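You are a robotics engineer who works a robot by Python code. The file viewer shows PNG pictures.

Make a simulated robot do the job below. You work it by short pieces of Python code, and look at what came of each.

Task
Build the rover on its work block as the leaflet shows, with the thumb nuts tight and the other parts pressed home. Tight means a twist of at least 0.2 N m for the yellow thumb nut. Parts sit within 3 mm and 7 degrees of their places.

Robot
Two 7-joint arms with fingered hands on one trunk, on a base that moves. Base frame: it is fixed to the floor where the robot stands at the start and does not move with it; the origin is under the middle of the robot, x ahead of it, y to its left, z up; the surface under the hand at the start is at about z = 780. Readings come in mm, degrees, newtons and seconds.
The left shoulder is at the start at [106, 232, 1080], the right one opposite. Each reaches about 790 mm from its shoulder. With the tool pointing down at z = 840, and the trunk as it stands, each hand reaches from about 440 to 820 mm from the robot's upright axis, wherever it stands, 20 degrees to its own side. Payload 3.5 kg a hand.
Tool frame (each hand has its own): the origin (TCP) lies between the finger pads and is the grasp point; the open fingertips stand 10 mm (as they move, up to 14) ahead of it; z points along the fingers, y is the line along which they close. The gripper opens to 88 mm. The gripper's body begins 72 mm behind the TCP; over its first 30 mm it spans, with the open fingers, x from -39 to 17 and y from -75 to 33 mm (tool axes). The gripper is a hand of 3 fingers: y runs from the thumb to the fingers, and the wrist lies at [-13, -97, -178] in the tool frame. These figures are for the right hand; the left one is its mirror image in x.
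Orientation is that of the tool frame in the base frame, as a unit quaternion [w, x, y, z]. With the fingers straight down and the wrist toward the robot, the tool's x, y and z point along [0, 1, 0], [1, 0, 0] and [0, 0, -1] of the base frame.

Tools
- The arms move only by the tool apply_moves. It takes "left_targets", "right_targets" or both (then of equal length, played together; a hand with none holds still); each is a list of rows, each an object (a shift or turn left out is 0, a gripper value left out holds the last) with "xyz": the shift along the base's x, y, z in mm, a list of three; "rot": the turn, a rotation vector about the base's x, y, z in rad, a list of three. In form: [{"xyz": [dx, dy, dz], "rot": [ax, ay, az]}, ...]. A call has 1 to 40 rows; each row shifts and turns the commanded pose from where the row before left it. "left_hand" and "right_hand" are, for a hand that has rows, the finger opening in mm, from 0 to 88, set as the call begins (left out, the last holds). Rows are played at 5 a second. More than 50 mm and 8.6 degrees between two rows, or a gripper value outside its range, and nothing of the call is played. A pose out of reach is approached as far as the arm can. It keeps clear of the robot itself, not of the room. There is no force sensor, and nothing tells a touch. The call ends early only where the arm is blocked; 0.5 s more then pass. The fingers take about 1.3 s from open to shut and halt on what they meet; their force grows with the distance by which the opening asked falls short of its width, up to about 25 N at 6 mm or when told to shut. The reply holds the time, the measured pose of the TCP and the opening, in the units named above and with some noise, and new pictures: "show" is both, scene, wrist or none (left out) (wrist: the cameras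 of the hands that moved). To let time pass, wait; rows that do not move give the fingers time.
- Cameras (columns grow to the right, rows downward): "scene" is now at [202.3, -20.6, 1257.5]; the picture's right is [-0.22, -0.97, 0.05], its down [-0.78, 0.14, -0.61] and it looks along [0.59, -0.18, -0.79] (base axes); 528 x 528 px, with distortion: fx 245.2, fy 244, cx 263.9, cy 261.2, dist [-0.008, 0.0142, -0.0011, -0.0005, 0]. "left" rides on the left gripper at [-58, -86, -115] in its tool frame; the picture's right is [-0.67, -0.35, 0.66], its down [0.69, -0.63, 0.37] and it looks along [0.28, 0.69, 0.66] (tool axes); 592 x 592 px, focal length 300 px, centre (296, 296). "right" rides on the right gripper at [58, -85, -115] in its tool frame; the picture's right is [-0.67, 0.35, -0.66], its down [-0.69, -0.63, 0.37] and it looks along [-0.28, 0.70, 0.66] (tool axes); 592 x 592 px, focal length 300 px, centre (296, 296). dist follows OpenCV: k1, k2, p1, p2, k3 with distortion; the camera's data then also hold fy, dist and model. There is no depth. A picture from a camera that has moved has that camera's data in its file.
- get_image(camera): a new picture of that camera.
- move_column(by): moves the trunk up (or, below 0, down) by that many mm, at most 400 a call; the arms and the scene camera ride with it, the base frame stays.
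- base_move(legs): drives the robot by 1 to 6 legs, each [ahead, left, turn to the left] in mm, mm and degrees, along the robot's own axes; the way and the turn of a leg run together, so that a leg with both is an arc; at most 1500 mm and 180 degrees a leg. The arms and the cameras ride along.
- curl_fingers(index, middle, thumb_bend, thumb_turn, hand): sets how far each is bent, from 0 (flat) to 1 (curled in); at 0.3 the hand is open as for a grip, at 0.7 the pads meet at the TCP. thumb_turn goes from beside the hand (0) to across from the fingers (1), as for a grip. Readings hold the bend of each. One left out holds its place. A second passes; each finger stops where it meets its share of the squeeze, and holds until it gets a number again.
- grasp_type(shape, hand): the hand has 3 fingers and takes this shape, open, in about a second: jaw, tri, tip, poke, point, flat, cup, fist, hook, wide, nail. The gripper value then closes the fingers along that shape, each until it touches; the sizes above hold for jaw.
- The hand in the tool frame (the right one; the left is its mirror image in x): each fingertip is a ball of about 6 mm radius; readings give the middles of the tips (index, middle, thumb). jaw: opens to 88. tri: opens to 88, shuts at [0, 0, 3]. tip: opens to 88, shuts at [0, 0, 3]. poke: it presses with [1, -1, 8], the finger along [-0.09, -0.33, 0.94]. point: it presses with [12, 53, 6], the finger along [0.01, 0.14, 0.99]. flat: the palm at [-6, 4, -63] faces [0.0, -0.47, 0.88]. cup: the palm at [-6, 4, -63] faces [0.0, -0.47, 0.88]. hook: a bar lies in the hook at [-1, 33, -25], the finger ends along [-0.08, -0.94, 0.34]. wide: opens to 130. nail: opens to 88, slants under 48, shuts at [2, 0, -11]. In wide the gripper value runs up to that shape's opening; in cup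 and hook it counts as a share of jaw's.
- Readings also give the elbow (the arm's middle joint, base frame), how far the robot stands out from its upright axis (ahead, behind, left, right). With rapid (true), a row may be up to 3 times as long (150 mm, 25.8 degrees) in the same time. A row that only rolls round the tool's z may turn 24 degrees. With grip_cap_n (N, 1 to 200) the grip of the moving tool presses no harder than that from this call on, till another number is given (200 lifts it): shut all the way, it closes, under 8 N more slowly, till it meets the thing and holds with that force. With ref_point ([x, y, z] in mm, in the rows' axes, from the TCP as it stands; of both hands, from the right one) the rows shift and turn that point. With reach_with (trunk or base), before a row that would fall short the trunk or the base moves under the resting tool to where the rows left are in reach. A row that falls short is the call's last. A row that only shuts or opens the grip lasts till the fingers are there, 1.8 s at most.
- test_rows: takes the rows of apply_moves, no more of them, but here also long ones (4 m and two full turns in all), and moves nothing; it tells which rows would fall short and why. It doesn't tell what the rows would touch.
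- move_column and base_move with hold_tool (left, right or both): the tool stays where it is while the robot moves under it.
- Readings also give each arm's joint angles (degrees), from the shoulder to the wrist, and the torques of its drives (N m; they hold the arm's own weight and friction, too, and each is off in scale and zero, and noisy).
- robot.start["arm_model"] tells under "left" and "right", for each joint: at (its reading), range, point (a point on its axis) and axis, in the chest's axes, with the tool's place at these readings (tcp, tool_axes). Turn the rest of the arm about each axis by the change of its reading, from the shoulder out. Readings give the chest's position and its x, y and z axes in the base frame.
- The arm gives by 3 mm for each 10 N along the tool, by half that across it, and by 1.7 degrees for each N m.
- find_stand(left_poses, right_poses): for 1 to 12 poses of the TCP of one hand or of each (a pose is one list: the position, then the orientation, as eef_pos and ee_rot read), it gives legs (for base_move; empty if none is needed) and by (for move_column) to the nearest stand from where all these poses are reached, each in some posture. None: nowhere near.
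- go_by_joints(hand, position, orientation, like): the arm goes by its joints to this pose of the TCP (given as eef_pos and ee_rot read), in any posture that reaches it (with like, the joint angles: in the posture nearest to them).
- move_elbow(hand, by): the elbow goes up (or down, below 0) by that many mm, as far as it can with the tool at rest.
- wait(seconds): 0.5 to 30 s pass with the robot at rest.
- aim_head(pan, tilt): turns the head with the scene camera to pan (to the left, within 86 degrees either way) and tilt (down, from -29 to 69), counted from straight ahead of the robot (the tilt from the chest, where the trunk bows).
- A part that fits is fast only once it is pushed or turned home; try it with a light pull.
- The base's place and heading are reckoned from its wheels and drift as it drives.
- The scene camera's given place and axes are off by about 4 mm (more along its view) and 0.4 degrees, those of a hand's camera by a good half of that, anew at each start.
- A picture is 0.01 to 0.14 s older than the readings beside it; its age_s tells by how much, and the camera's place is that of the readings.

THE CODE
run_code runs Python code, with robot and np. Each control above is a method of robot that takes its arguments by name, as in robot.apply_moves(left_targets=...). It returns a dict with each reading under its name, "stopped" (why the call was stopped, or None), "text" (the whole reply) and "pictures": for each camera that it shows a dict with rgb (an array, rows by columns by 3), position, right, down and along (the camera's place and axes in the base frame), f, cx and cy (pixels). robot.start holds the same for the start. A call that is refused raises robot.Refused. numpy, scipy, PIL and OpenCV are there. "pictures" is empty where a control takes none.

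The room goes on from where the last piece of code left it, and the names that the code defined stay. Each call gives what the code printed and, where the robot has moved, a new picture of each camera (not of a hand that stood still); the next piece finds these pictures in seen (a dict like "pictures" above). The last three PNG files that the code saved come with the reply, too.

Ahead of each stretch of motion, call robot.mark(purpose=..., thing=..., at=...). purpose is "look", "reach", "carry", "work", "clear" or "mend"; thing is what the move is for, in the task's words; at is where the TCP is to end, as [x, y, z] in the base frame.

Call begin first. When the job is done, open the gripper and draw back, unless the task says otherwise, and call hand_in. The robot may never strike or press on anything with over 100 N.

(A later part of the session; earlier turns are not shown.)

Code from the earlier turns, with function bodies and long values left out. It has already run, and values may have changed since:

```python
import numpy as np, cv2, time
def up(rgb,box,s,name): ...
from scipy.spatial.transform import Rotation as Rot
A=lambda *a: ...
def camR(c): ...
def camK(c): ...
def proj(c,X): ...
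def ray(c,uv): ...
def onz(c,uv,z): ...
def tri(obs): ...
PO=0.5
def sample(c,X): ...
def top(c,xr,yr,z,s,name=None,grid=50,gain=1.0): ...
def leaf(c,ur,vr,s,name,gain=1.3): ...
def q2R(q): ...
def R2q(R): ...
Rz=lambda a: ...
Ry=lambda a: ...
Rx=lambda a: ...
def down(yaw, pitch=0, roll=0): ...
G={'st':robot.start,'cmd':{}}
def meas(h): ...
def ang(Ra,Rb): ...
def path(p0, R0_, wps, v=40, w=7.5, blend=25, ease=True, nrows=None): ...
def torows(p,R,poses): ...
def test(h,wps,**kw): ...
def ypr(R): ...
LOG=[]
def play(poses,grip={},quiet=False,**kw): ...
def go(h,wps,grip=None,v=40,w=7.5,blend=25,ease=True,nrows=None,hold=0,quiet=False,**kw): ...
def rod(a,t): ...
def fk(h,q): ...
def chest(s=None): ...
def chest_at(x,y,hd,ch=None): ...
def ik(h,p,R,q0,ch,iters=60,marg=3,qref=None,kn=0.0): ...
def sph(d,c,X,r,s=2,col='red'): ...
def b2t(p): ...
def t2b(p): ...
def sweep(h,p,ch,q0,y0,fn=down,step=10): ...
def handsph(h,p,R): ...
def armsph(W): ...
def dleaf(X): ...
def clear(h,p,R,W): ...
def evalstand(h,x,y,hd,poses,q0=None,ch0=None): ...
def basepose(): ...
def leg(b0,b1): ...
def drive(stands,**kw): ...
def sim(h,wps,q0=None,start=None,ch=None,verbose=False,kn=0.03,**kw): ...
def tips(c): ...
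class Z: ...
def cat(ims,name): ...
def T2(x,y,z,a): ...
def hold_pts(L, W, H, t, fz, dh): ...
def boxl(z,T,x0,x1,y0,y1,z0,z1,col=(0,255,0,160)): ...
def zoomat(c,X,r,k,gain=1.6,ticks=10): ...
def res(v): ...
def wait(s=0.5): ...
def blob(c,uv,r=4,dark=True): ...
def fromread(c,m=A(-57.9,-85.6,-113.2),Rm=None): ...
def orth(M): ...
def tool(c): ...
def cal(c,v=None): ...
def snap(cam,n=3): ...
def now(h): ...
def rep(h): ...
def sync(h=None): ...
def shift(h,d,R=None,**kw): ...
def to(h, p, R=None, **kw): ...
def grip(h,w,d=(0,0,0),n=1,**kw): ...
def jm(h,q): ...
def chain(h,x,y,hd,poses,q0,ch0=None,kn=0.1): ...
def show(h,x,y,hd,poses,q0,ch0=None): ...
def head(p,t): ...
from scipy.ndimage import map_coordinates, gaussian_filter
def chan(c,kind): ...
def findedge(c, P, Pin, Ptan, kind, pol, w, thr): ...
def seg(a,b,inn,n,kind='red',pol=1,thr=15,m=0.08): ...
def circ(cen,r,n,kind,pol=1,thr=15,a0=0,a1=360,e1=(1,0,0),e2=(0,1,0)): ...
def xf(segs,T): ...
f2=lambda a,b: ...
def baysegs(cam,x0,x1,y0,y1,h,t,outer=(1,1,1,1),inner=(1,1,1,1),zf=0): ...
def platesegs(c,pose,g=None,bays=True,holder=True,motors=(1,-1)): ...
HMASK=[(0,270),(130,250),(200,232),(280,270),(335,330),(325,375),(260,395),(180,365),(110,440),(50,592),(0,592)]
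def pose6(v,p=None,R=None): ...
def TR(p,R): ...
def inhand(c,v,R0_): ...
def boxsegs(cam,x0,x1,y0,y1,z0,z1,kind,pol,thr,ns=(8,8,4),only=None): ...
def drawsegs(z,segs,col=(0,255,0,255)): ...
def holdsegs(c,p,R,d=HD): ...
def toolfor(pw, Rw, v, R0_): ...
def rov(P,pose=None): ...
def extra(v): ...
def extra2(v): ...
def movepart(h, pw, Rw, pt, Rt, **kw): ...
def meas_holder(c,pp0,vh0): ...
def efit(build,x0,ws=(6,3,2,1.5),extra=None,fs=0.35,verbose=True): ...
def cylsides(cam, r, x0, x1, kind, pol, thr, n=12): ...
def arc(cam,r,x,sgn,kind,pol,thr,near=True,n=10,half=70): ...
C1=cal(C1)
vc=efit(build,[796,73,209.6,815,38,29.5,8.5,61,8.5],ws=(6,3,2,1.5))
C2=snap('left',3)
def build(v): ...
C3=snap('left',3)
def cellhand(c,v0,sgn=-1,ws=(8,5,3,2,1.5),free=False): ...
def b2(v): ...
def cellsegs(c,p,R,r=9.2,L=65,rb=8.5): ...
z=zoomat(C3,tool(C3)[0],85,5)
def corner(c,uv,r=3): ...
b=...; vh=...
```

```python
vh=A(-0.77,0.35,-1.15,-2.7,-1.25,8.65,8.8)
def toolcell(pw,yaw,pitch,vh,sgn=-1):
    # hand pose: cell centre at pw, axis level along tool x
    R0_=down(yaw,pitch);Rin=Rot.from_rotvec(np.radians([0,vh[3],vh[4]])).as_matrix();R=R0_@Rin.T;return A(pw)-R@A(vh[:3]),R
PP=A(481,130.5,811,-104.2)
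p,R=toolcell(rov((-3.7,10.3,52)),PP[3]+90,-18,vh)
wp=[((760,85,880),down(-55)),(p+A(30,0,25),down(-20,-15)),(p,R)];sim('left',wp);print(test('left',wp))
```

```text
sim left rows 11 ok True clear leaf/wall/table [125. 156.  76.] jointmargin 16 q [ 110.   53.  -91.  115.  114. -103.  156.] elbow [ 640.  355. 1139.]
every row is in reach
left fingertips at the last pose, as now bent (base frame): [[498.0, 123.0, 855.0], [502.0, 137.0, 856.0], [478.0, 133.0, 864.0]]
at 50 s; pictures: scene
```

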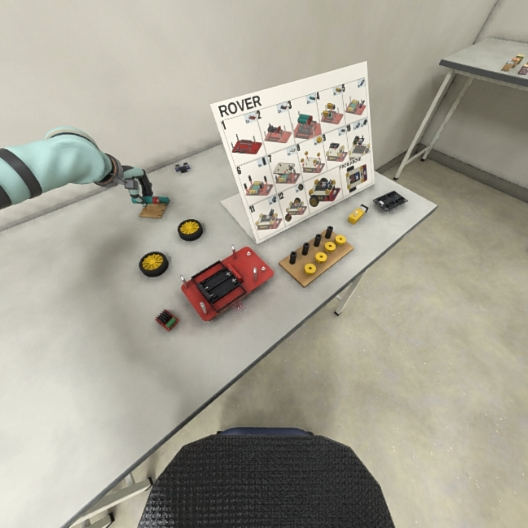

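```python
def maskimg(c):
    m=np.ones(c['rgb'].shape[:2],np.uint8)
    for poly in c.get('mask',[]): cv2.fillPoly(m,[np.int32(poly)],0)
    return m
def coarse(c,segs,rng=12,st=1.0,dzs=(0,),yaws=(0,),cen=None):
    segs=[s for s in segs if s[5]<1e8];m=maskimg(c);H=m.shape[0];best=[]
    P=np.vstack([s[0] for s in segs]);Pi=np.vstack([s[1] for s in segs]);Pt=np.vstack([s[2] for s in segs])
    kinds=np.concatenate([[s[3]]*len(s[0]) for s in segs]);pol=np.concatenate([[s[4]]*len(s[0]) for s in segs]);thr=np.concatenate([[s[5]]*len(s[0]) for s in segs])
    u=proj(c,P);t=proj(c,Pt)-u;t/=np.linalg.norm(t,axis=1)[:,None]+1e-9;n=np.stack([-t[:,1],t[:,0]],1);n*=np.sign(((proj(c,Pi)-u)*n).sum(1))[:,None]
    g=np.arange(-rng,rng+.01,st);cen=P.mean(0) if cen is None else cen
    for a in yaws:
      Pa=(P-cen)@Rz(a).T+cen
      for dz in dzs:
        D=np.array([(x,y,dz) for x in g for y in g]);U=proj(c,Pa[None]+D[:,None])-PO;sc=np.zeros(U.shape[:2])
        for k in set(kinds):
            I=kinds==k;im=chan(c,k);f=lambda q:map_coordinates(im,[q[...,1],q[...,0]],order=1,mode='nearest')
            d=f(U[:,I]+1.3*n[I])-f(U[:,I]-1.3*n[I]);d=np.where(pol[I]==0,np.abs(d),d*pol[I]);sc[:,I]=np.clip(d/(2.5*thr[I]),-0.3,1)
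        Ui=np.clip(U.round().astype(int),0,H-1);sc*=m[Ui[...,1],Ui[...,0]]*((U>1)&(U<H-2)).all(-1)
        s=sc.sum(1);i=s.argmax();best.append((s[i],D[i],a))
    b=max(best,key=lambda x:x[0]);return b[1],b[2],b[0]
def locplate(c,pp0,rng=10,fixz=None,**kw):
    c.pop('_camloc',None);pp0=A(pp0)
    d,a,s=coarse(c,platesegs(c,pp0,**kw),rng,1.0,(-3,0,3) if rng>3 else (0,),(-1,0,1) if rng>3 else (0,),pp0[:3]);pp=pp0+np.r_[d,a];c.pop('_camloc',None)
    return efit(lambda v:[(c,platesegs(c,v,**kw))],pp,ws=(3,2,1.5))
go('left',wp)
C4=snap('left',4);C4['mask']=[HMASK,[(335,288),(364,318),(335,380),(280,403),(275,350)]]
pp=locplate(C4,PP,holder=False)
vh,b,(pc_,Rc_)=cellhand(C4,vh,ws=(3,2,1.5)) if False else (vh,None,(None,None))
z=Z(C4,(220,180,500,460),4.5,1.8,20);drawsegs(z,platesegs(C4,pp,holder=False));z.save('a.png')
```

```text
t=53.2 left p=[491.9 132.1 863. ] ypr=[-15.5 -17.7   2.5] err=[ 0.5 -0.4  1. ] rerr=[ 0.1 -0.4  0. ] w=10.6 q=[112, 52, -94, 116, 114, -101, 156] stop=None
fit [ 482.96  133.46  812.08 -104.6 ] n 132 / 192 med 0.06 sd [0.03 0.03 0.07 0.03]
at 53 s; pictures: scene, left, a.png
```

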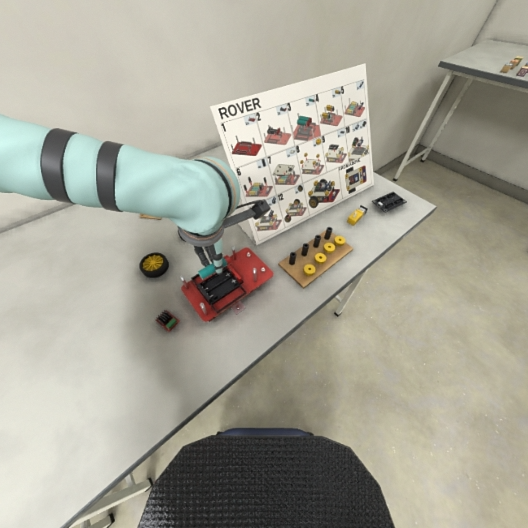

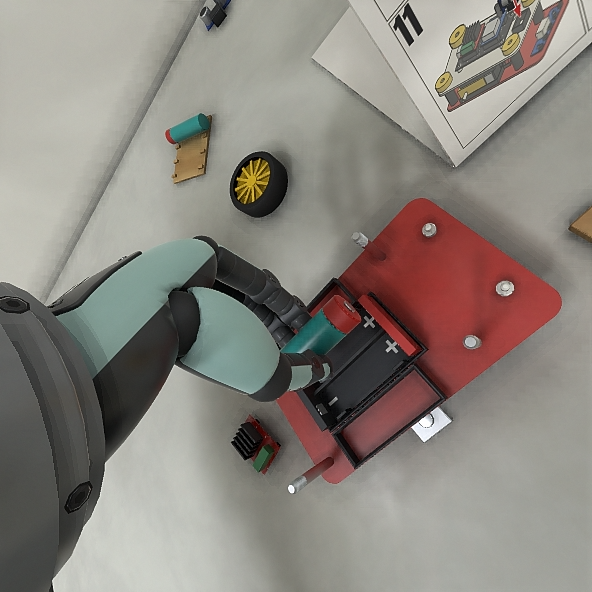

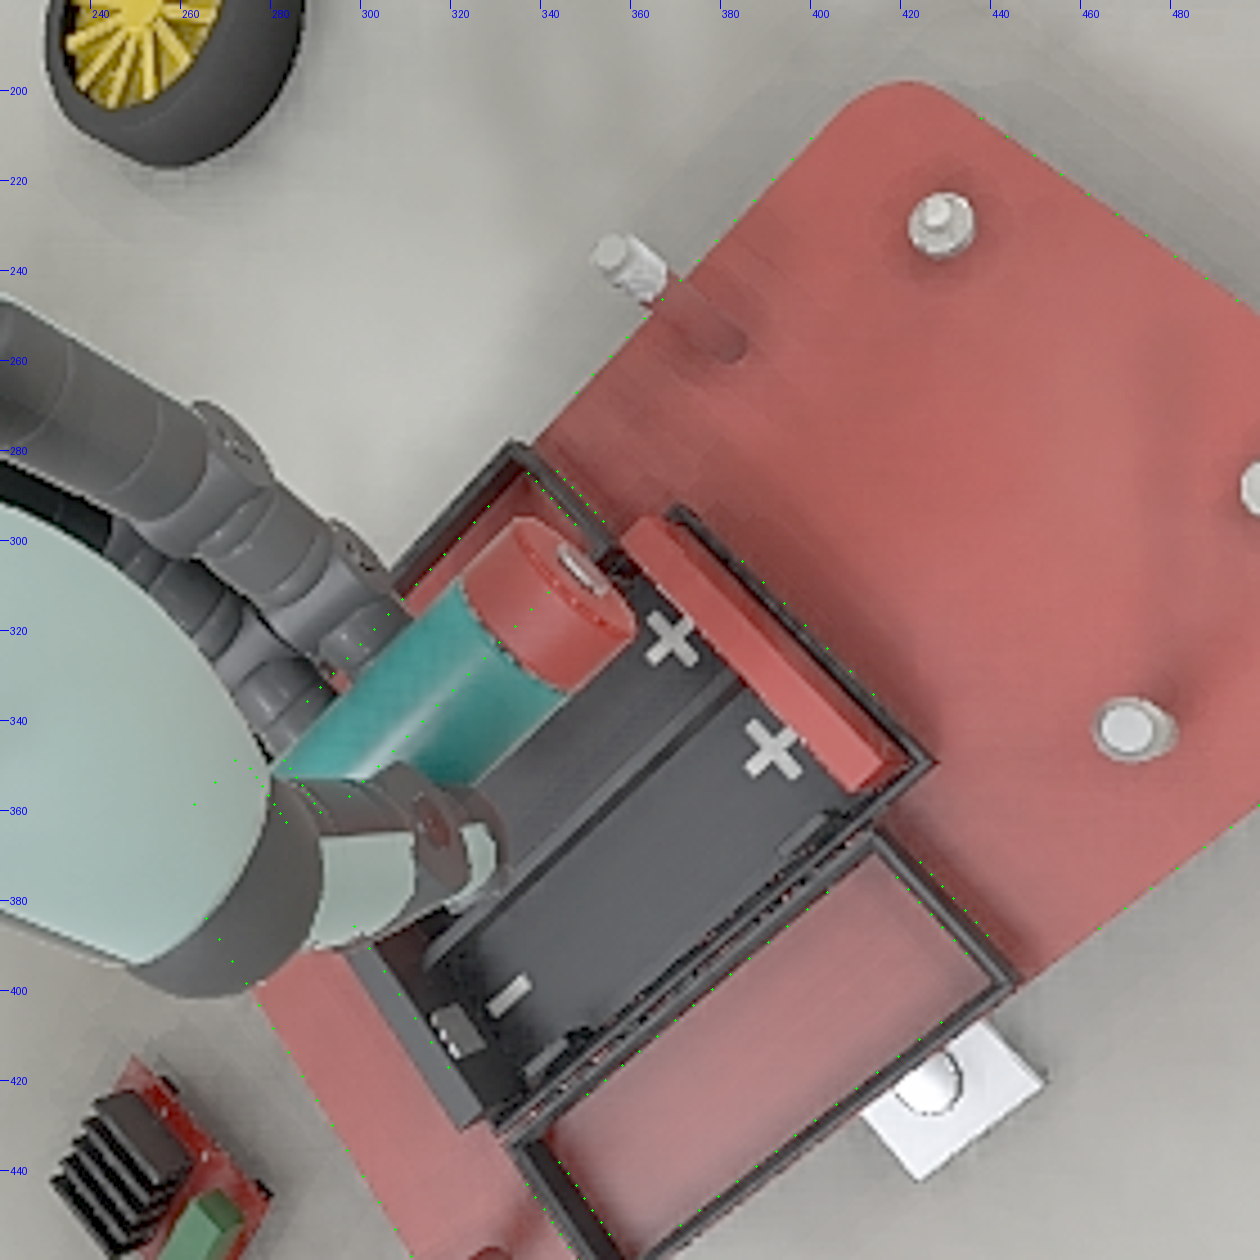

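```python
PP=pp.copy()
def cellhand(c,v0,sgn=-1,ws=(3,2,1.5)):
    R0_=A([[sgn,0,0],[0,1,0],[0,0,sgn]]);c2=dict(c);c2['mask']=C3['mask'];v0=A(v0[:5])
    def b(v): return [(c2,cellsegs(c2,*inhand(c2,[v[0],v[1],v[2],0,v[3],v[4]],R0_),8.65,61.8,8.8))]
    v=efit(b,v0,ws=ws,extra=lambda v:A((v[1]-0.2)*1.0,(v[4]-v0[4])*0.3))
    return v,b,inhand(c2,[v[0],v[1],v[2],0,v[3],v[4]],R0_)
def inrov(p,R,pp): return Rz(-pp[3])@(p-pp[:3]),Rz(-pp[3])@R
def axisinfo(R): return A(np.degrees(np.arctan2(R[1,0],R[0,0])),np.degrees(np.arcsin(R[2,0])))
def level(R,ax):
    v=np.cross(R[:,0],ax);return Rot.from_rotvec(v/np.linalg.norm(v)*np.arcsin(np.linalg.norm(v))).as_matrix()@R
vh,b,(p,R)=cellhand(C4,vh);a,B=inrov(p,R,pp);print(a,axisinfo(B))
movepart('left',p,R,rov((-4.2,10.0,24)),level(R,Rz(pp[3])[:,0]),v=12)
C5=snap('left',4);C5['mask']=C4['mask'];pp=locplate(C5,PP,3,holder=False)
vh,b,(p,R)=cellhand(C5,vh);a,B=inrov(p,R,pp);print(a,axisinfo(B))
z=Z(C5,(230,240,440,450),5,1.8,20);drawsegs(z,b(vh)[0][1]);z.save('a.png')
```

```text
fit [-0.53  0.27 -1.16 -2.82  0.95] n 35 / 68 med 0.08 sd [0.1  0.26 0.32 0.36 0.32]
[-0.34  9.62 51.94] [-1.66  0.62]
t=54.5 left p=[491.5 134.7 834.3] ypr=[-13.8 -18.2   2.9] err=[-1.3 -1.4  0.2] rerr=[ 0.   0.2 -0.2] w=10.6 q=[109, 51, -95, 115, 111, -100, 157] stop=None
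fit [ 480.82  133.17  811.   -104.56] n 115 / 192 med 0.07 sd [0.03 0.03 0.06 0.03]
fit [-0.46  0.39 -1.12 -2.64  1.17] n 40 / 68 med 0.16 sd [0.09 0.26 0.32 0.3  0.27]
[-3.69 10.68 24.22] [-0.45  0.1 ]
at 54 s; pictures: scene, left, a.png
```

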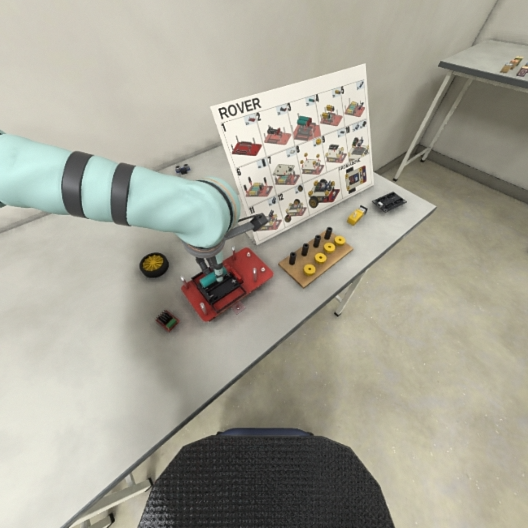

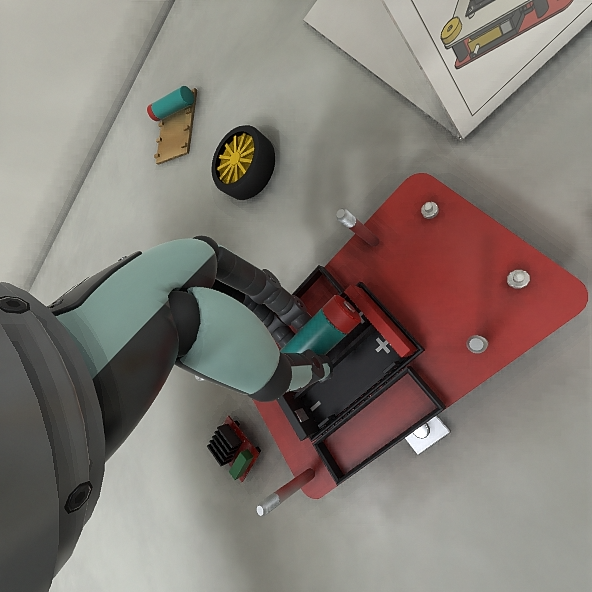

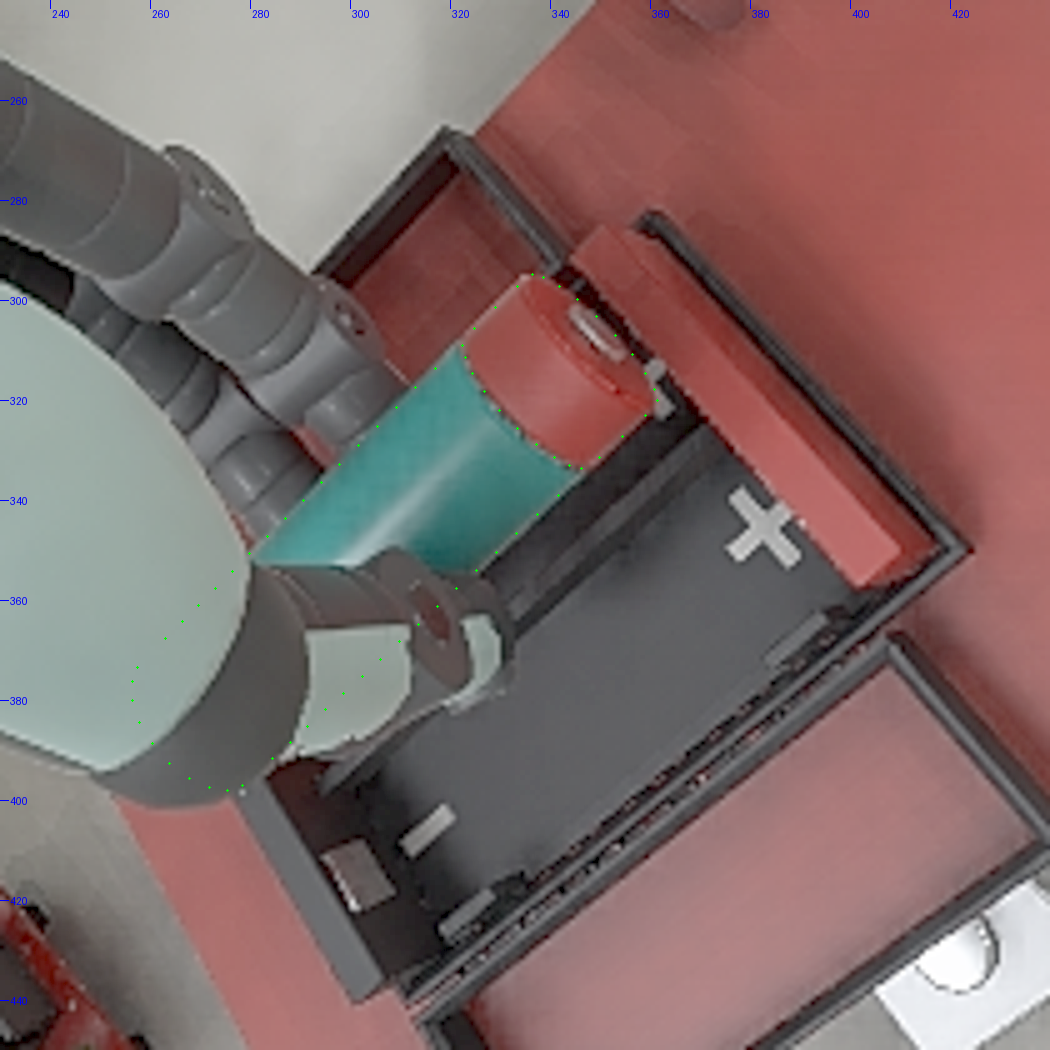

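```python
shift('left',(-0.5,0.3,-5),v=3)
print(G['st']['left_joint torques'])
grip('left',21,n=1)
C6=snap('left',4);C6['mask']=C4['mask'];pp=locplate(C6,PP,3,holder=False)
def cellrov(c,pp,Y,z0=10.2,X=-3.7,ws=(5,3,2,1.5)):
    c2=dict(c);c2['mask']=C3['mask']
    def b(v): return [(c2,cellsegs(c2,rov(v[:3],pp),Rz(pp[3]+v[4])@Ry(v[3]),v[5],v[6],8.8))]
    v=efit(b,[X,Y,z0,0,0,8.65,61.8],ws=ws,extra=lambda v:A((v[5]-8.65)*8,(v[6]-61.8)*1,v[4]*1,(v[1]-Y)*0.3));return v,b
v,b=cellrov(C6,pp,10.3)
z=Z(C6,(230,240,440,450),5,1.8,20);drawsegs(z,b(v)[0][1]);z.save('a.png')
```

```text
t=55.8 left p=[490.4 135.  826.5] ypr=[-13.8 -18.1   3. ] err=[-1.9 -1.5 -2.6] rerr=[ 0.1  0.1 -0.1] w=10.7 q=[108, 51, -95, 115, 110, -99, 158] stop=None
[13.3, 3.83, 4.92, -0.72, -0.23, 0.03, 0.09]
t=57.3 left p=[490.3 134.7 829. ] ypr=[-13.7 -18.1   2.9] err=[-1.9 -1.7 -0.2] rerr=[-0.   0.1 -0. ] w=26.5 q=[108, 51, -95, 115, 110, -99, 158] stop=None
tips [[-5.2, 17.0, 2.1], [8.4, 16.6, 2.7], [-0.3, -17.9, 1.6]]
fit [ 483.17  132.29  810.98 -105.24] n 116 / 192 med 0.2 sd [0.03 0.02 0.05 0.03]
fit [-4.29  9.12 17.08  1.21 -0.11  8.66 61.8 ] n 29 / 68 med 0.09 sd [0.28 0.32 0.99 0.64 0.21 0.04 0.3 ]
at 57 s; pictures: scene, left, a.png
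```

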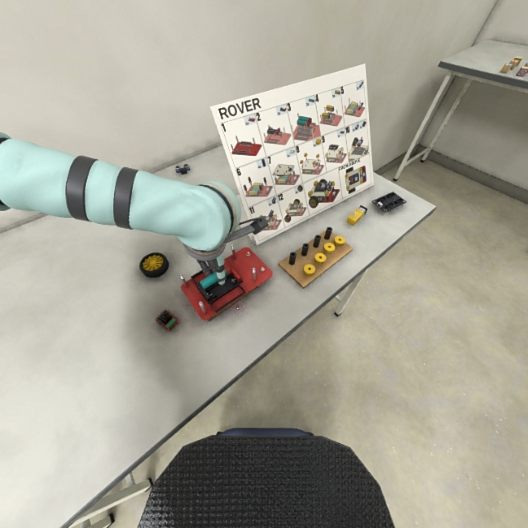

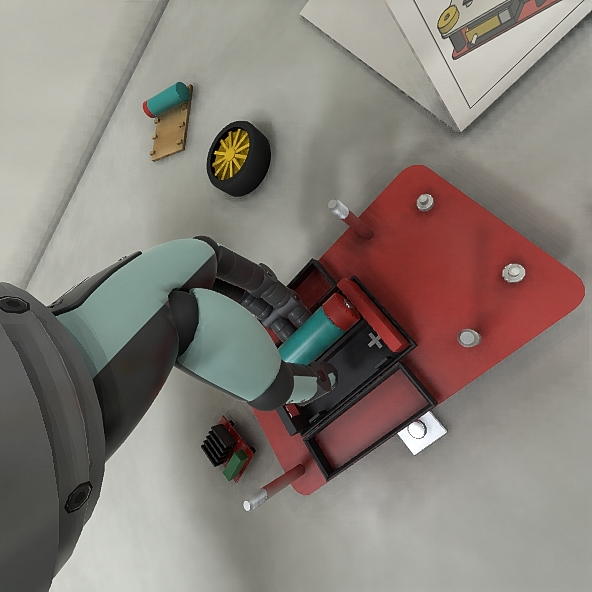

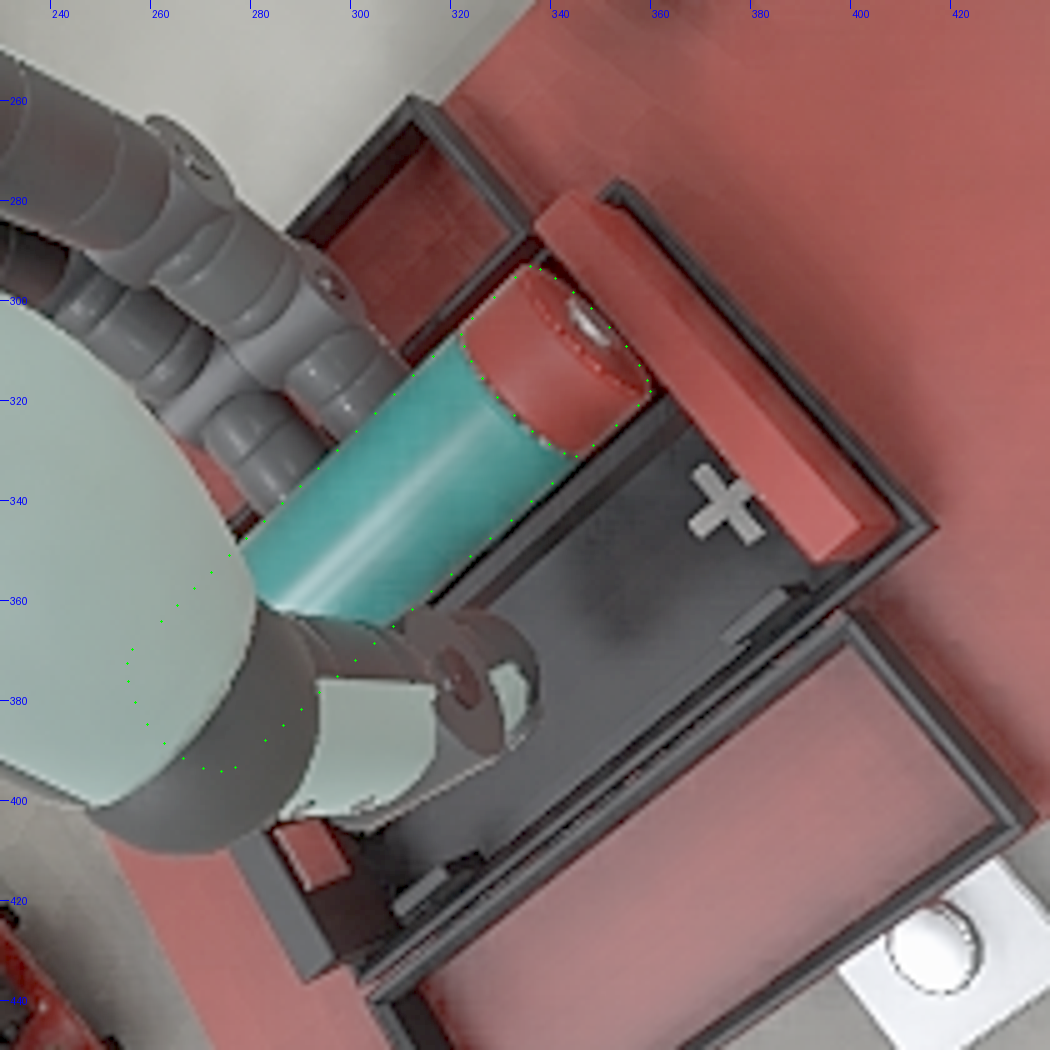

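```python
PP=A(482,132.7,811,-104.8)
robot.mark(purpose="work",thing="first cell",at=[495,134,836])
Rp=down(PP[3]+90,-14)
ax=rov((-5.5,9.8,10.2));e=(G['cmd']['left'][0]-now('left')[0])*A(1,1,0)
p0=ax-Rp[:,2]*15.5+e
go('left',[(p0+A(0,0,16),Rp)],v=10)
pc,Rc=G['cmd']['left']
play({'left':[(pc,Rc)]*3+[(pc+A(0,0,-z_),Rc) for z_ in (3,6,9,12,15,18,21)]},{'left':3})
print(G['st']['left_joint torques'],G['st']['left_fingertips'])
C7=snap('left',4);C7['mask']=C4['mask'];pp=locplate(C7,PP,3,holder=False)
v,b=cellrov(C7,pp,10.3)
z=Z(C7,(230,240,440,450),5,1.8,20);drawsegs(z,b(v)[0][1]);z.save('a.png')
```

```text
t=58.7 left p=[497.6 136.7 851.9] ypr=[-15.  -14.1  -0. ] err=[-0.8  0.6 -0.4] rerr=[-0.   0.1 -0.2] w=22.0 q=[111, 53, -96, 119, 108, -100, 161] stop=None
t=62.1 left p=[498.8 133.  833.4] ypr=[-15.1 -14.    0.1] err=[ 0.4 -3.1  2.1] rerr=[ 0.1  0.  -0.3] w=3.5 q=[109, 52, -96, 118, 105, -99, 161] stop=None
[10.18, 1.15, 2.88, 0.01, 0.35, 0.62, 0.16] [[-5.0, 7.9, 2.7], [9.2, 8.0, 3.0], [-0.2, -8.1, 1.7]]
fit [ 483.32  131.76  811.47 -105.42] n 126 / 192 med 0.06 sd [0.03 0.02 0.05 0.03]
fit [-3.95 10.06 11.2  -0.49  0.53  8.64 62.04] n 38 / 68 med 0.04 sd [0.26 0.21 0.61 0.51 0.17 0.03 0.27]
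at 62 s; pictures: scene, left, a.png
```

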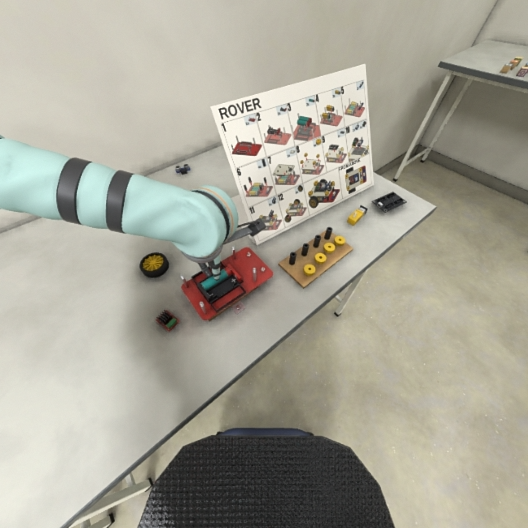

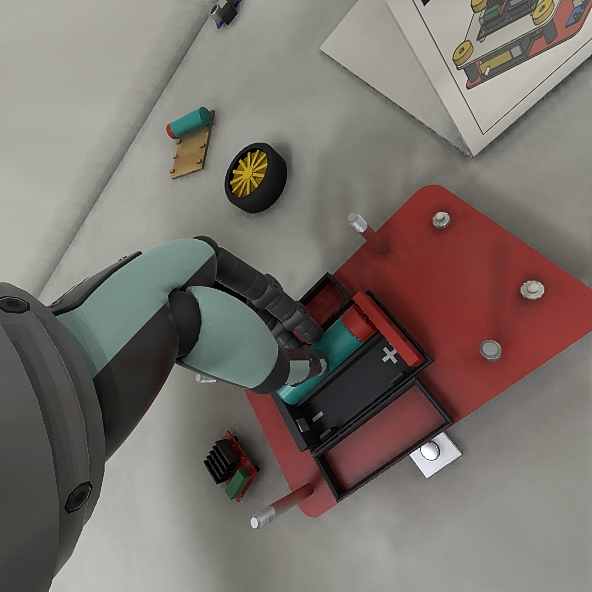

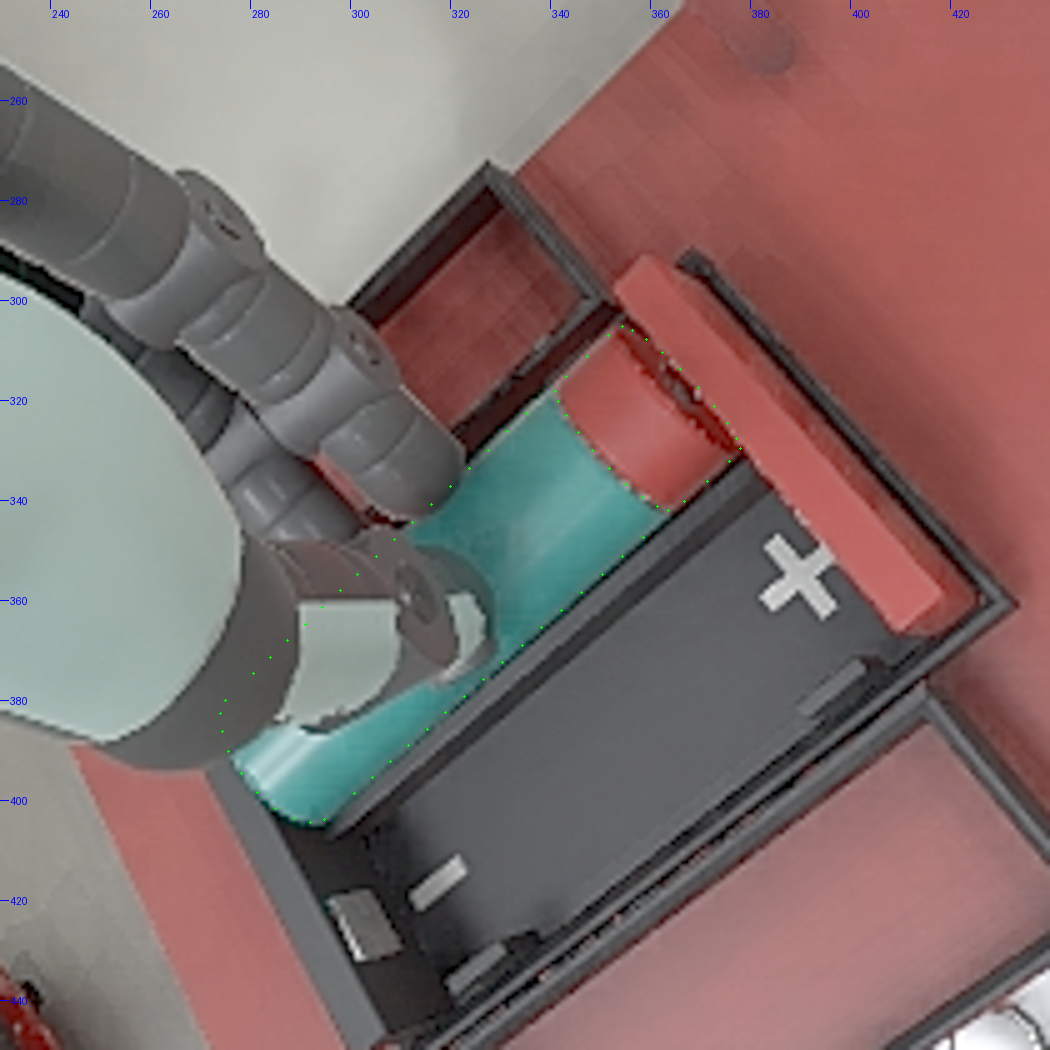

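```python
shift('left',(0,0,-4.5),hold=1)
C7=snap('left',3);C7['mask']=C4['mask'];pp=locplate(C7,pp,3,holder=False);v,b=cellrov(C7,pp,10.3,ws=(3,2,1.5));print(G['st']['left_joint torques'])
robot.mark(purpose="reach",thing="second cell",at=[812,40,799])
pc,Rc=G['cmd']['left']
wp=[(pc+A(0,0,50),Rc),((760,75,875),down(-52)),((806,44,838),down(-60.3))];sim('left',wp)
go('left',wp,grip=26,blend=20)
C8=snap('left',4);C8['mask']=C1['mask']
def b2(v): return [(C8,cellsegs(C8,A(v[:3]),Rz(v[3]),8.65,61.8,8.8))]
d,a,s=coarse(C8,b2(A(813,40,796,29.6))[0][1],8);print(d,s)
vc=efit(b2,A(813,40,796,29.6)+np.r_[d,0],ws=(3,2,1.5))
z=zoomat(C8,(813,40,796),75,6);drawsegs(z,b2(vc)[0][1]);z.save('a.png')
```

```text
t=63.0 left p=[499.3 133.4 831.5] ypr=[-15.1 -13.9  -0.1] err=[ 0.9 -2.7  4.8] rerr=[-0.1 -0.1 -0.3] w=3.3 q=[109, 52, -96, 118, 105, -99, 161] stop=None
fit [ 483.4   132.15  810.7  -105.26] n 124 / 192 med 0.14 sd [0.03 0.02 0.05 0.03]
fit [-4.   10.08 11.05 -0.43  0.51  8.64 62.03] n 38 / 68 med 0.03 sd [0.27 0.22 0.62 0.51 0.17 0.03 0.27]
[6.58, 1.65, 1.07, 0.52, 0.83, 0.85, 0.01]
sim left rows 12 ok True clear leaf/wall/table [122. 127.  69.] jointmargin 12 q [ 84.  56. -67.  59.  91. -58.  34.] elbow [ 665.  401. 1042.]
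t=66.6 left p=[803.9  41.6 838.7] ypr=[-60.4  -0.1   0.1] err=[-2.1 -2.4  0.7] rerr=[ 0.1 -0.  -0.1] w=25.9 q=[87, 58, -74, 62, 93, -55, 36] stop=None
[ 3. -4.  0.] 32.26146220053238
fit [818.46  35.14 793.02  29.01] n 31 / 68 med 0.02 sd [0.37 0.33 0.72 0.23]
at 67 s; pictures: scene, left, a.png
```

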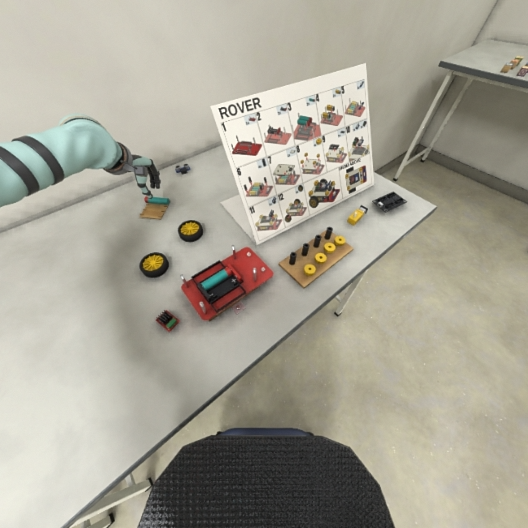

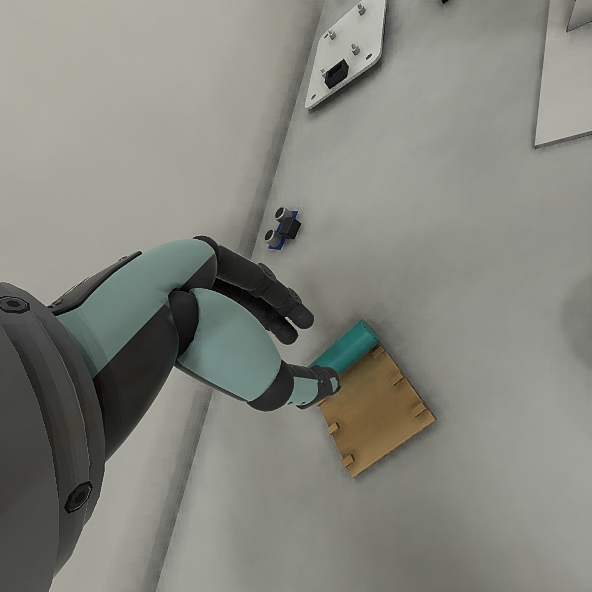

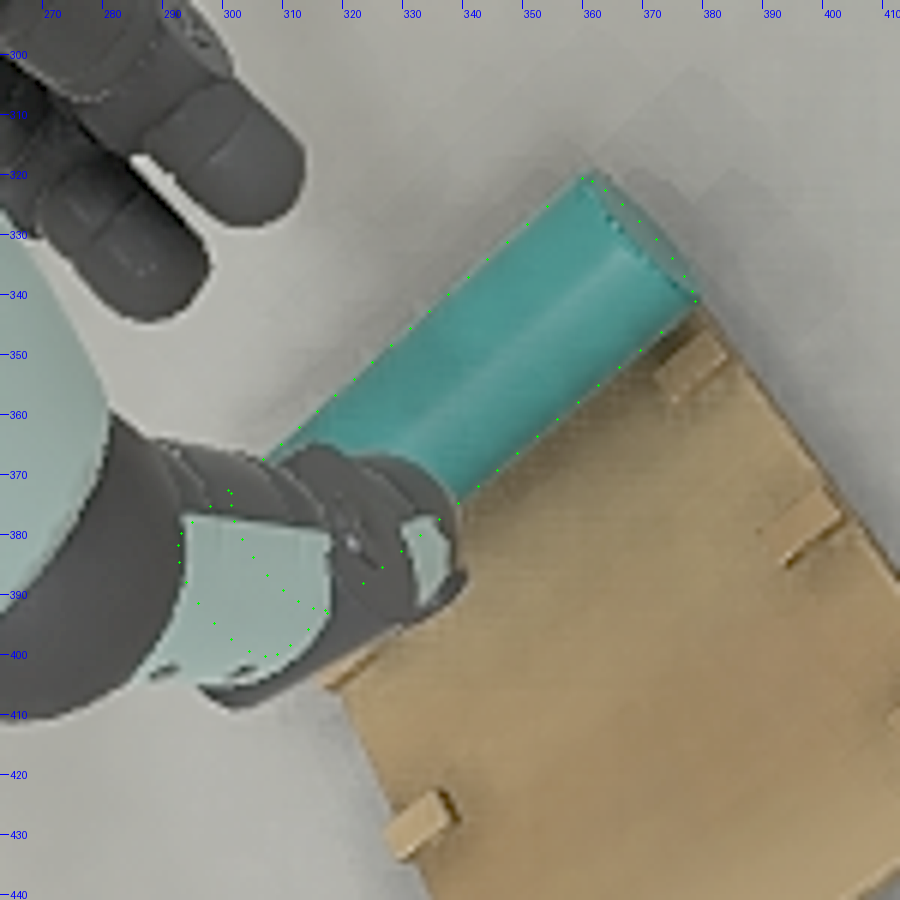

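```python
to('left',(818,35.5,815),down(-61),v=20,quiet=True)
to('left',(818,35.5,796.5),down(-61),v=10);print(G['st']['left_joint torques'])
grip('left',0,n=1)
robot.mark(purpose="carry",thing="second cell",at=[472,139,836])
shift('left',(-5,5,38),v=18)
C9=snap('left',3);print(G['st']['left_fingertips'])
vh,b,_=cellhand(C9,[0,0,0,0,0],1,ws=(6,3,2,1.5))
z=zoomat(C9,tool(C9)[0],85,5);drawsegs(z,b(vh)[0][1]);z.save('a.png')
```

```text
t=69.4 left p=[819.7  37.5 797.1] ypr=[-60.9   0.    0.1] err=[-0.8 -0.9  0. ] rerr=[ 0.2 -0.3 -0. ] w=25.9 q=[84, 52, -72, 51, 94, -50, 27] stop=None
[15.99, 6.85, 3.83, -0.3, -0.08, 0.36, 0.1]
t=70.8 left p=[819.7  37.7 797.3] ypr=[-60.9   0.    0.1] err=[-0.8 -0.8  0.3] rerr=[ 0.2 -0.2  0. ] w=10.5 q=[84, 52, -72, 51, 94, -50, 27] stop=None
tips [[-5.2, 11.3, 2.8], [8.0, 12.0, 3.4], [-0.4, -11.8, 1.7]]
t=71.8 left p=[814.1  42.2 835.2] ypr=[-61.    0.2  -0.2] err=[-1.3 -1.2  0.2] rerr=[-0.1 -0.  -0.1] w=10.6 q=[87, 57, -74, 58, 96, -54, 32] stop=None
[[-5.2, 11.3, 2.8], [8.0, 12.0, 3.4], [-0.4, -11.8, 1.7]]
fit [-0.94  0.    4.63  1.83 -0.53] n 28 / 68 med 0.06 sd [0.15 0.25 0.33 1.12 0.79]
at 72 s; pictures: scene, left, a.png
```

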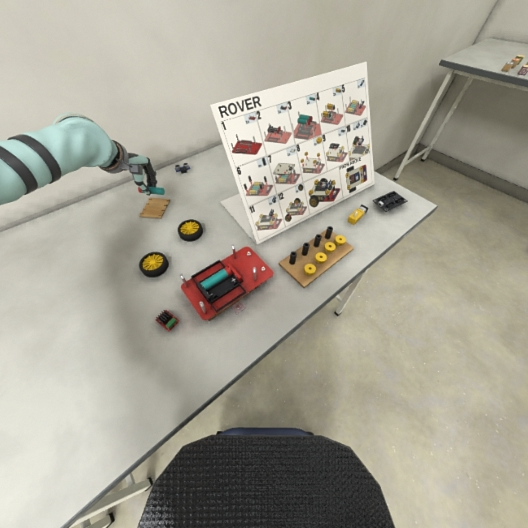

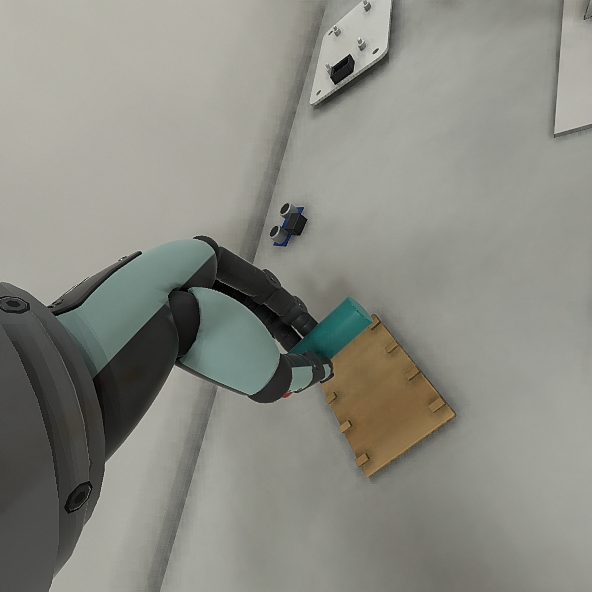

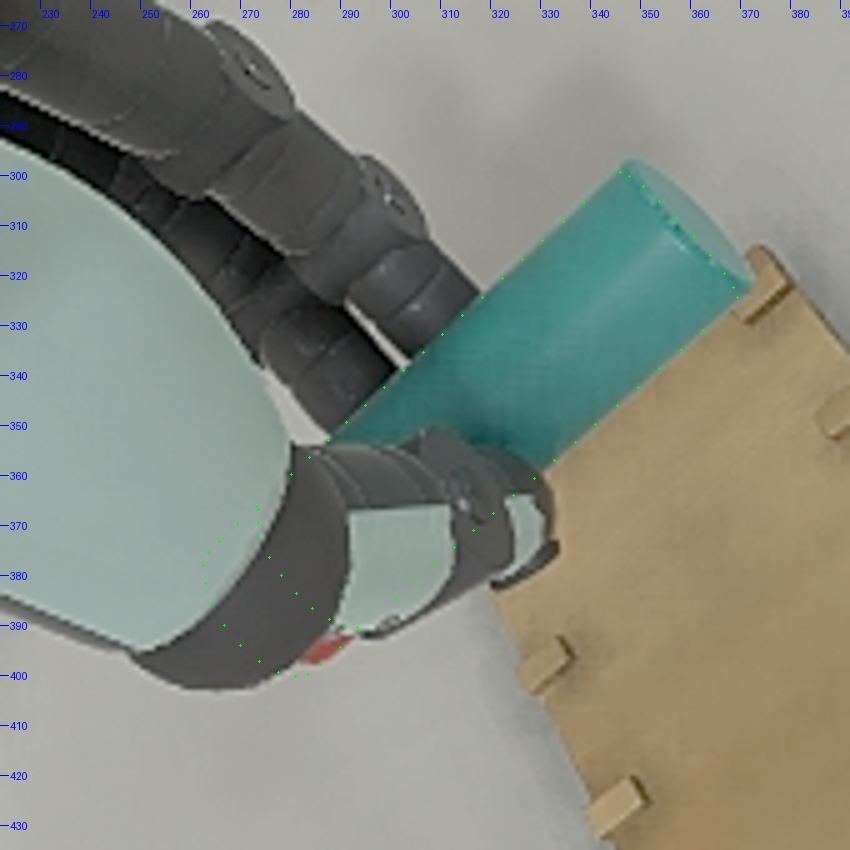

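```python
vh=A(-2.3,0,4.6,1.5,-0.5);PP=A(482.5,132.5,811,-105)
p,R=toolcell(rov((-4.0,-10.3,50)),PP[3]-90,-20,vh)
wp=[((700,110,885),down(-100)),((560,130,900),down(-160,-10)),(p+A(0,0,25),R),(p,R)];sim('left',wp);print(test('left',wp))
```

```text
sim left rows 21 ok True clear leaf/wall/table [120. 129.  72.] jointmargin 23 q [  90.   48.  -66.  104.  137. -107.  -33.] elbow [ 648.  355. 1051.]
every row is in reach
left fingertips at the last pose, as now bent (base frame): [[462.0, 142.0, 859.0], [457.0, 130.0, 859.0], [481.0, 132.0, 868.0]]
at 72 s; pictures: scene
```

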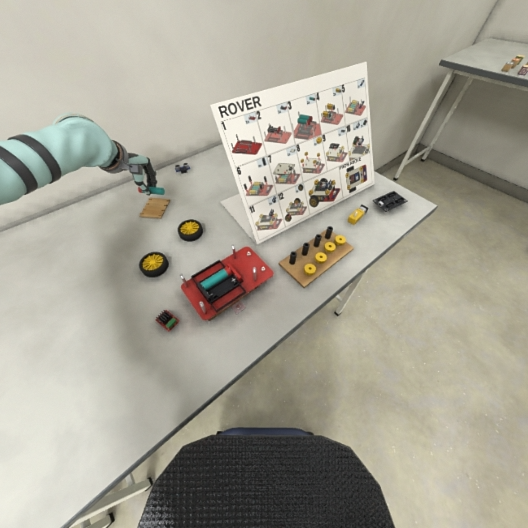

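```python
go('left',wp)
D1=snap('left',4);D1['mask']=[HMASK,[(345,292),(378,322),(335,380),(280,403),(275,350)]]
pp=locplate(D1,PP,6,holder=False)
vh,b,(p,R)=cellhand(D1,vh,1,ws=(2.5,2,1.5));a,B=inrov(p,R,pp);print(a,axisinfo(B))
z=Z(D1,(180,230,460,510),4,1.8,20);drawsegs(z,platesegs(D1,pp,holder=False),'yellow');drawsegs(z,b(vh)[0][1]);z.save('a.png')
```

```text
t=77.2 left p=[470.2 135.6 864.7] ypr=[164.4 -19.9  -1.6] err=[-1.3 -1.5 -0.6] rerr=[-0.   0.2 -0.1] w=10.5 q=[92, 49, -68, 104, 137, -104, -34] stop=None
fit [ 482.43  135.63  811.83 -105.25] n 137 / 192 med 0.08 sd [0.02 0.03 0.08 0.03]
fit [-2.4   0.08  5.94 -0.05 -0.92] n 25 / 68 med 0.04 sd [0.14 0.25 0.33 1.05 0.75]
[ 0.65 -9.89 47.31] [ 1.12 -1.25]
at 77 s; pictures: scene, left, a.png
```

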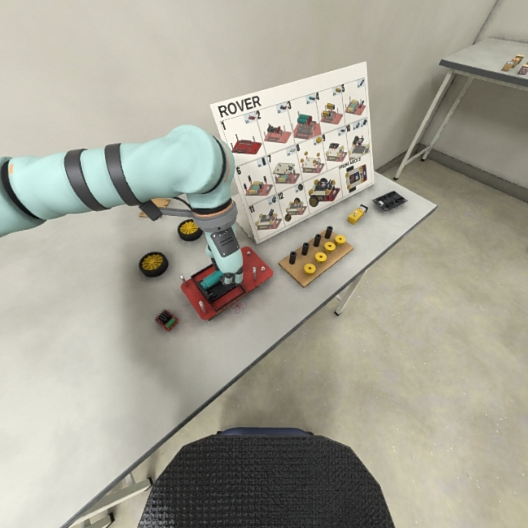

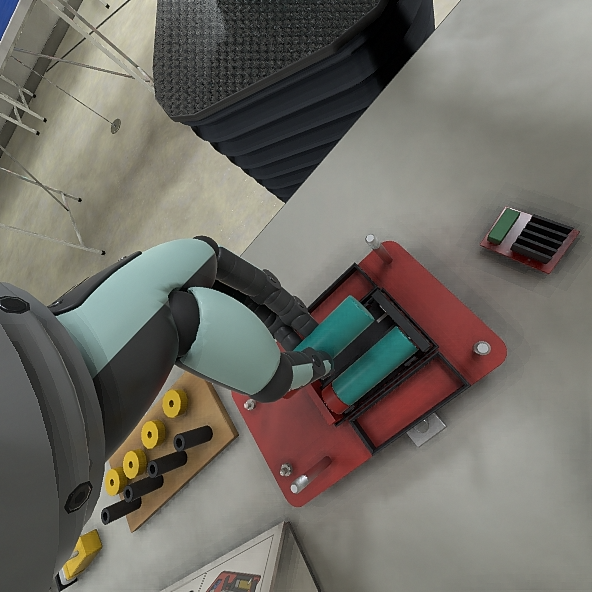

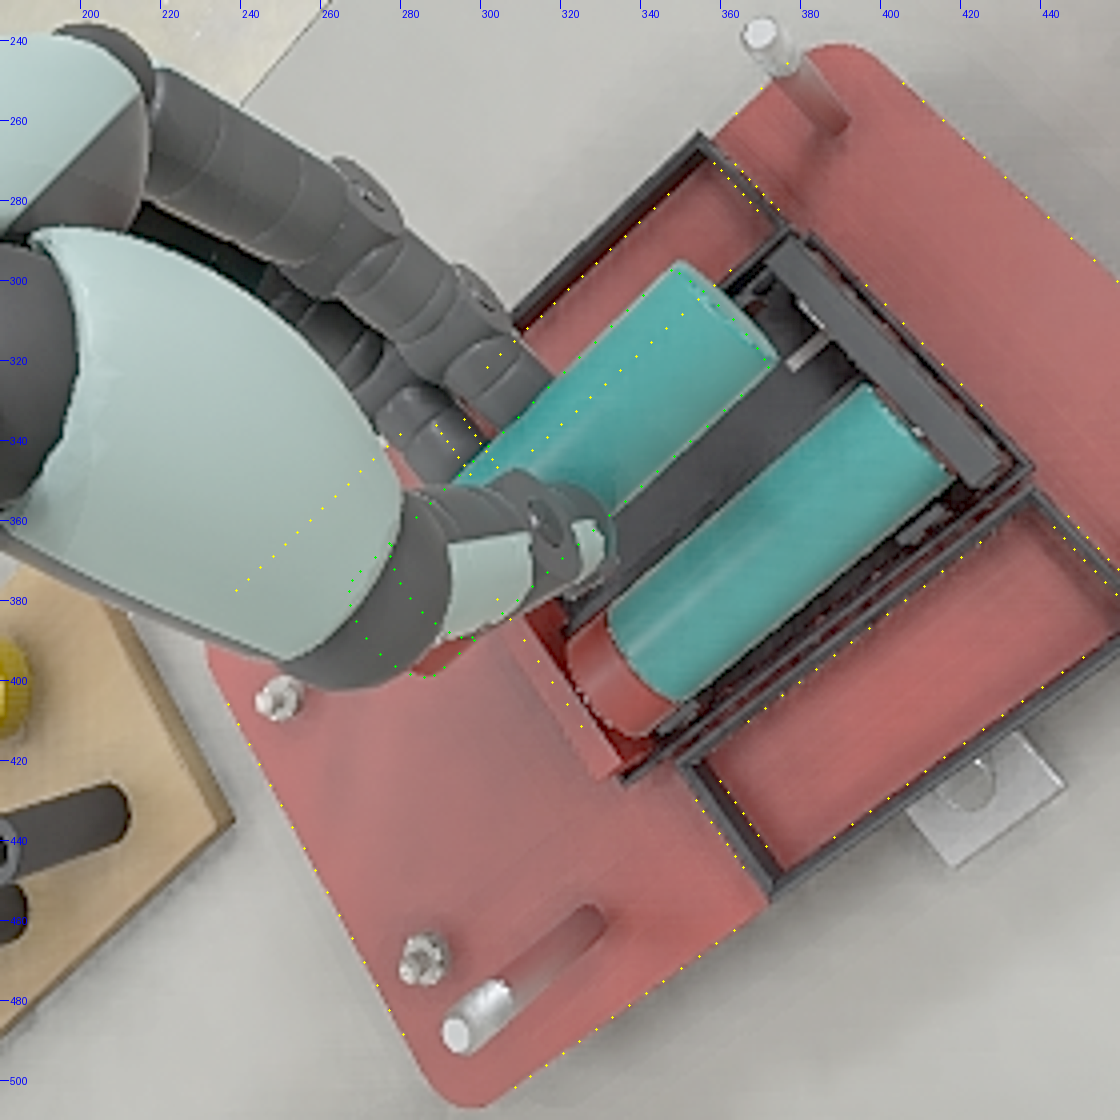

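```python
PP=pp.copy()
movepart('left',p,R,rov((-3.7,-10.2,25)),level(R,Rz(pp[3])[:,0]),v=14)
D2=snap('left',3);D2['mask']=D1['mask'];pp=locplate(D2,PP,3,holder=False)
vh,b,(p,R)=cellhand(D2,vh,1,ws=(2.5,2,1.5));a,B=inrov(p,R,pp);print(a,axisinfo(B))
z=Z(D2,(230,250,430,450),5,1.8,20);drawsegs(z,b(vh)[0][1]);z.save('a.png')
```

```text
t=78.4 left p=[470.1 140.5 842.1] ypr=[163.9 -19.9  -0.4] err=[-2.2 -1.  -0.9] rerr=[0.1 0.1 0.1] w=10.0 q=[89, 49, -68, 106, 133, -102, -36] stop=None
fit [ 481.66  136.15  810.24 -105.24] n 121 / 192 med 0.05 sd [0.02 0.03 0.07 0.03]
fit [-3.39 -0.26  5.9  -0.85  0.49] n 28 / 68 med 0.23 sd [0.12 0.26 0.35 1.11 0.76]
[ -4.55 -10.02  26.44] [-0.93 -1.39]
at 78 s; pictures: scene, left, a.png
```

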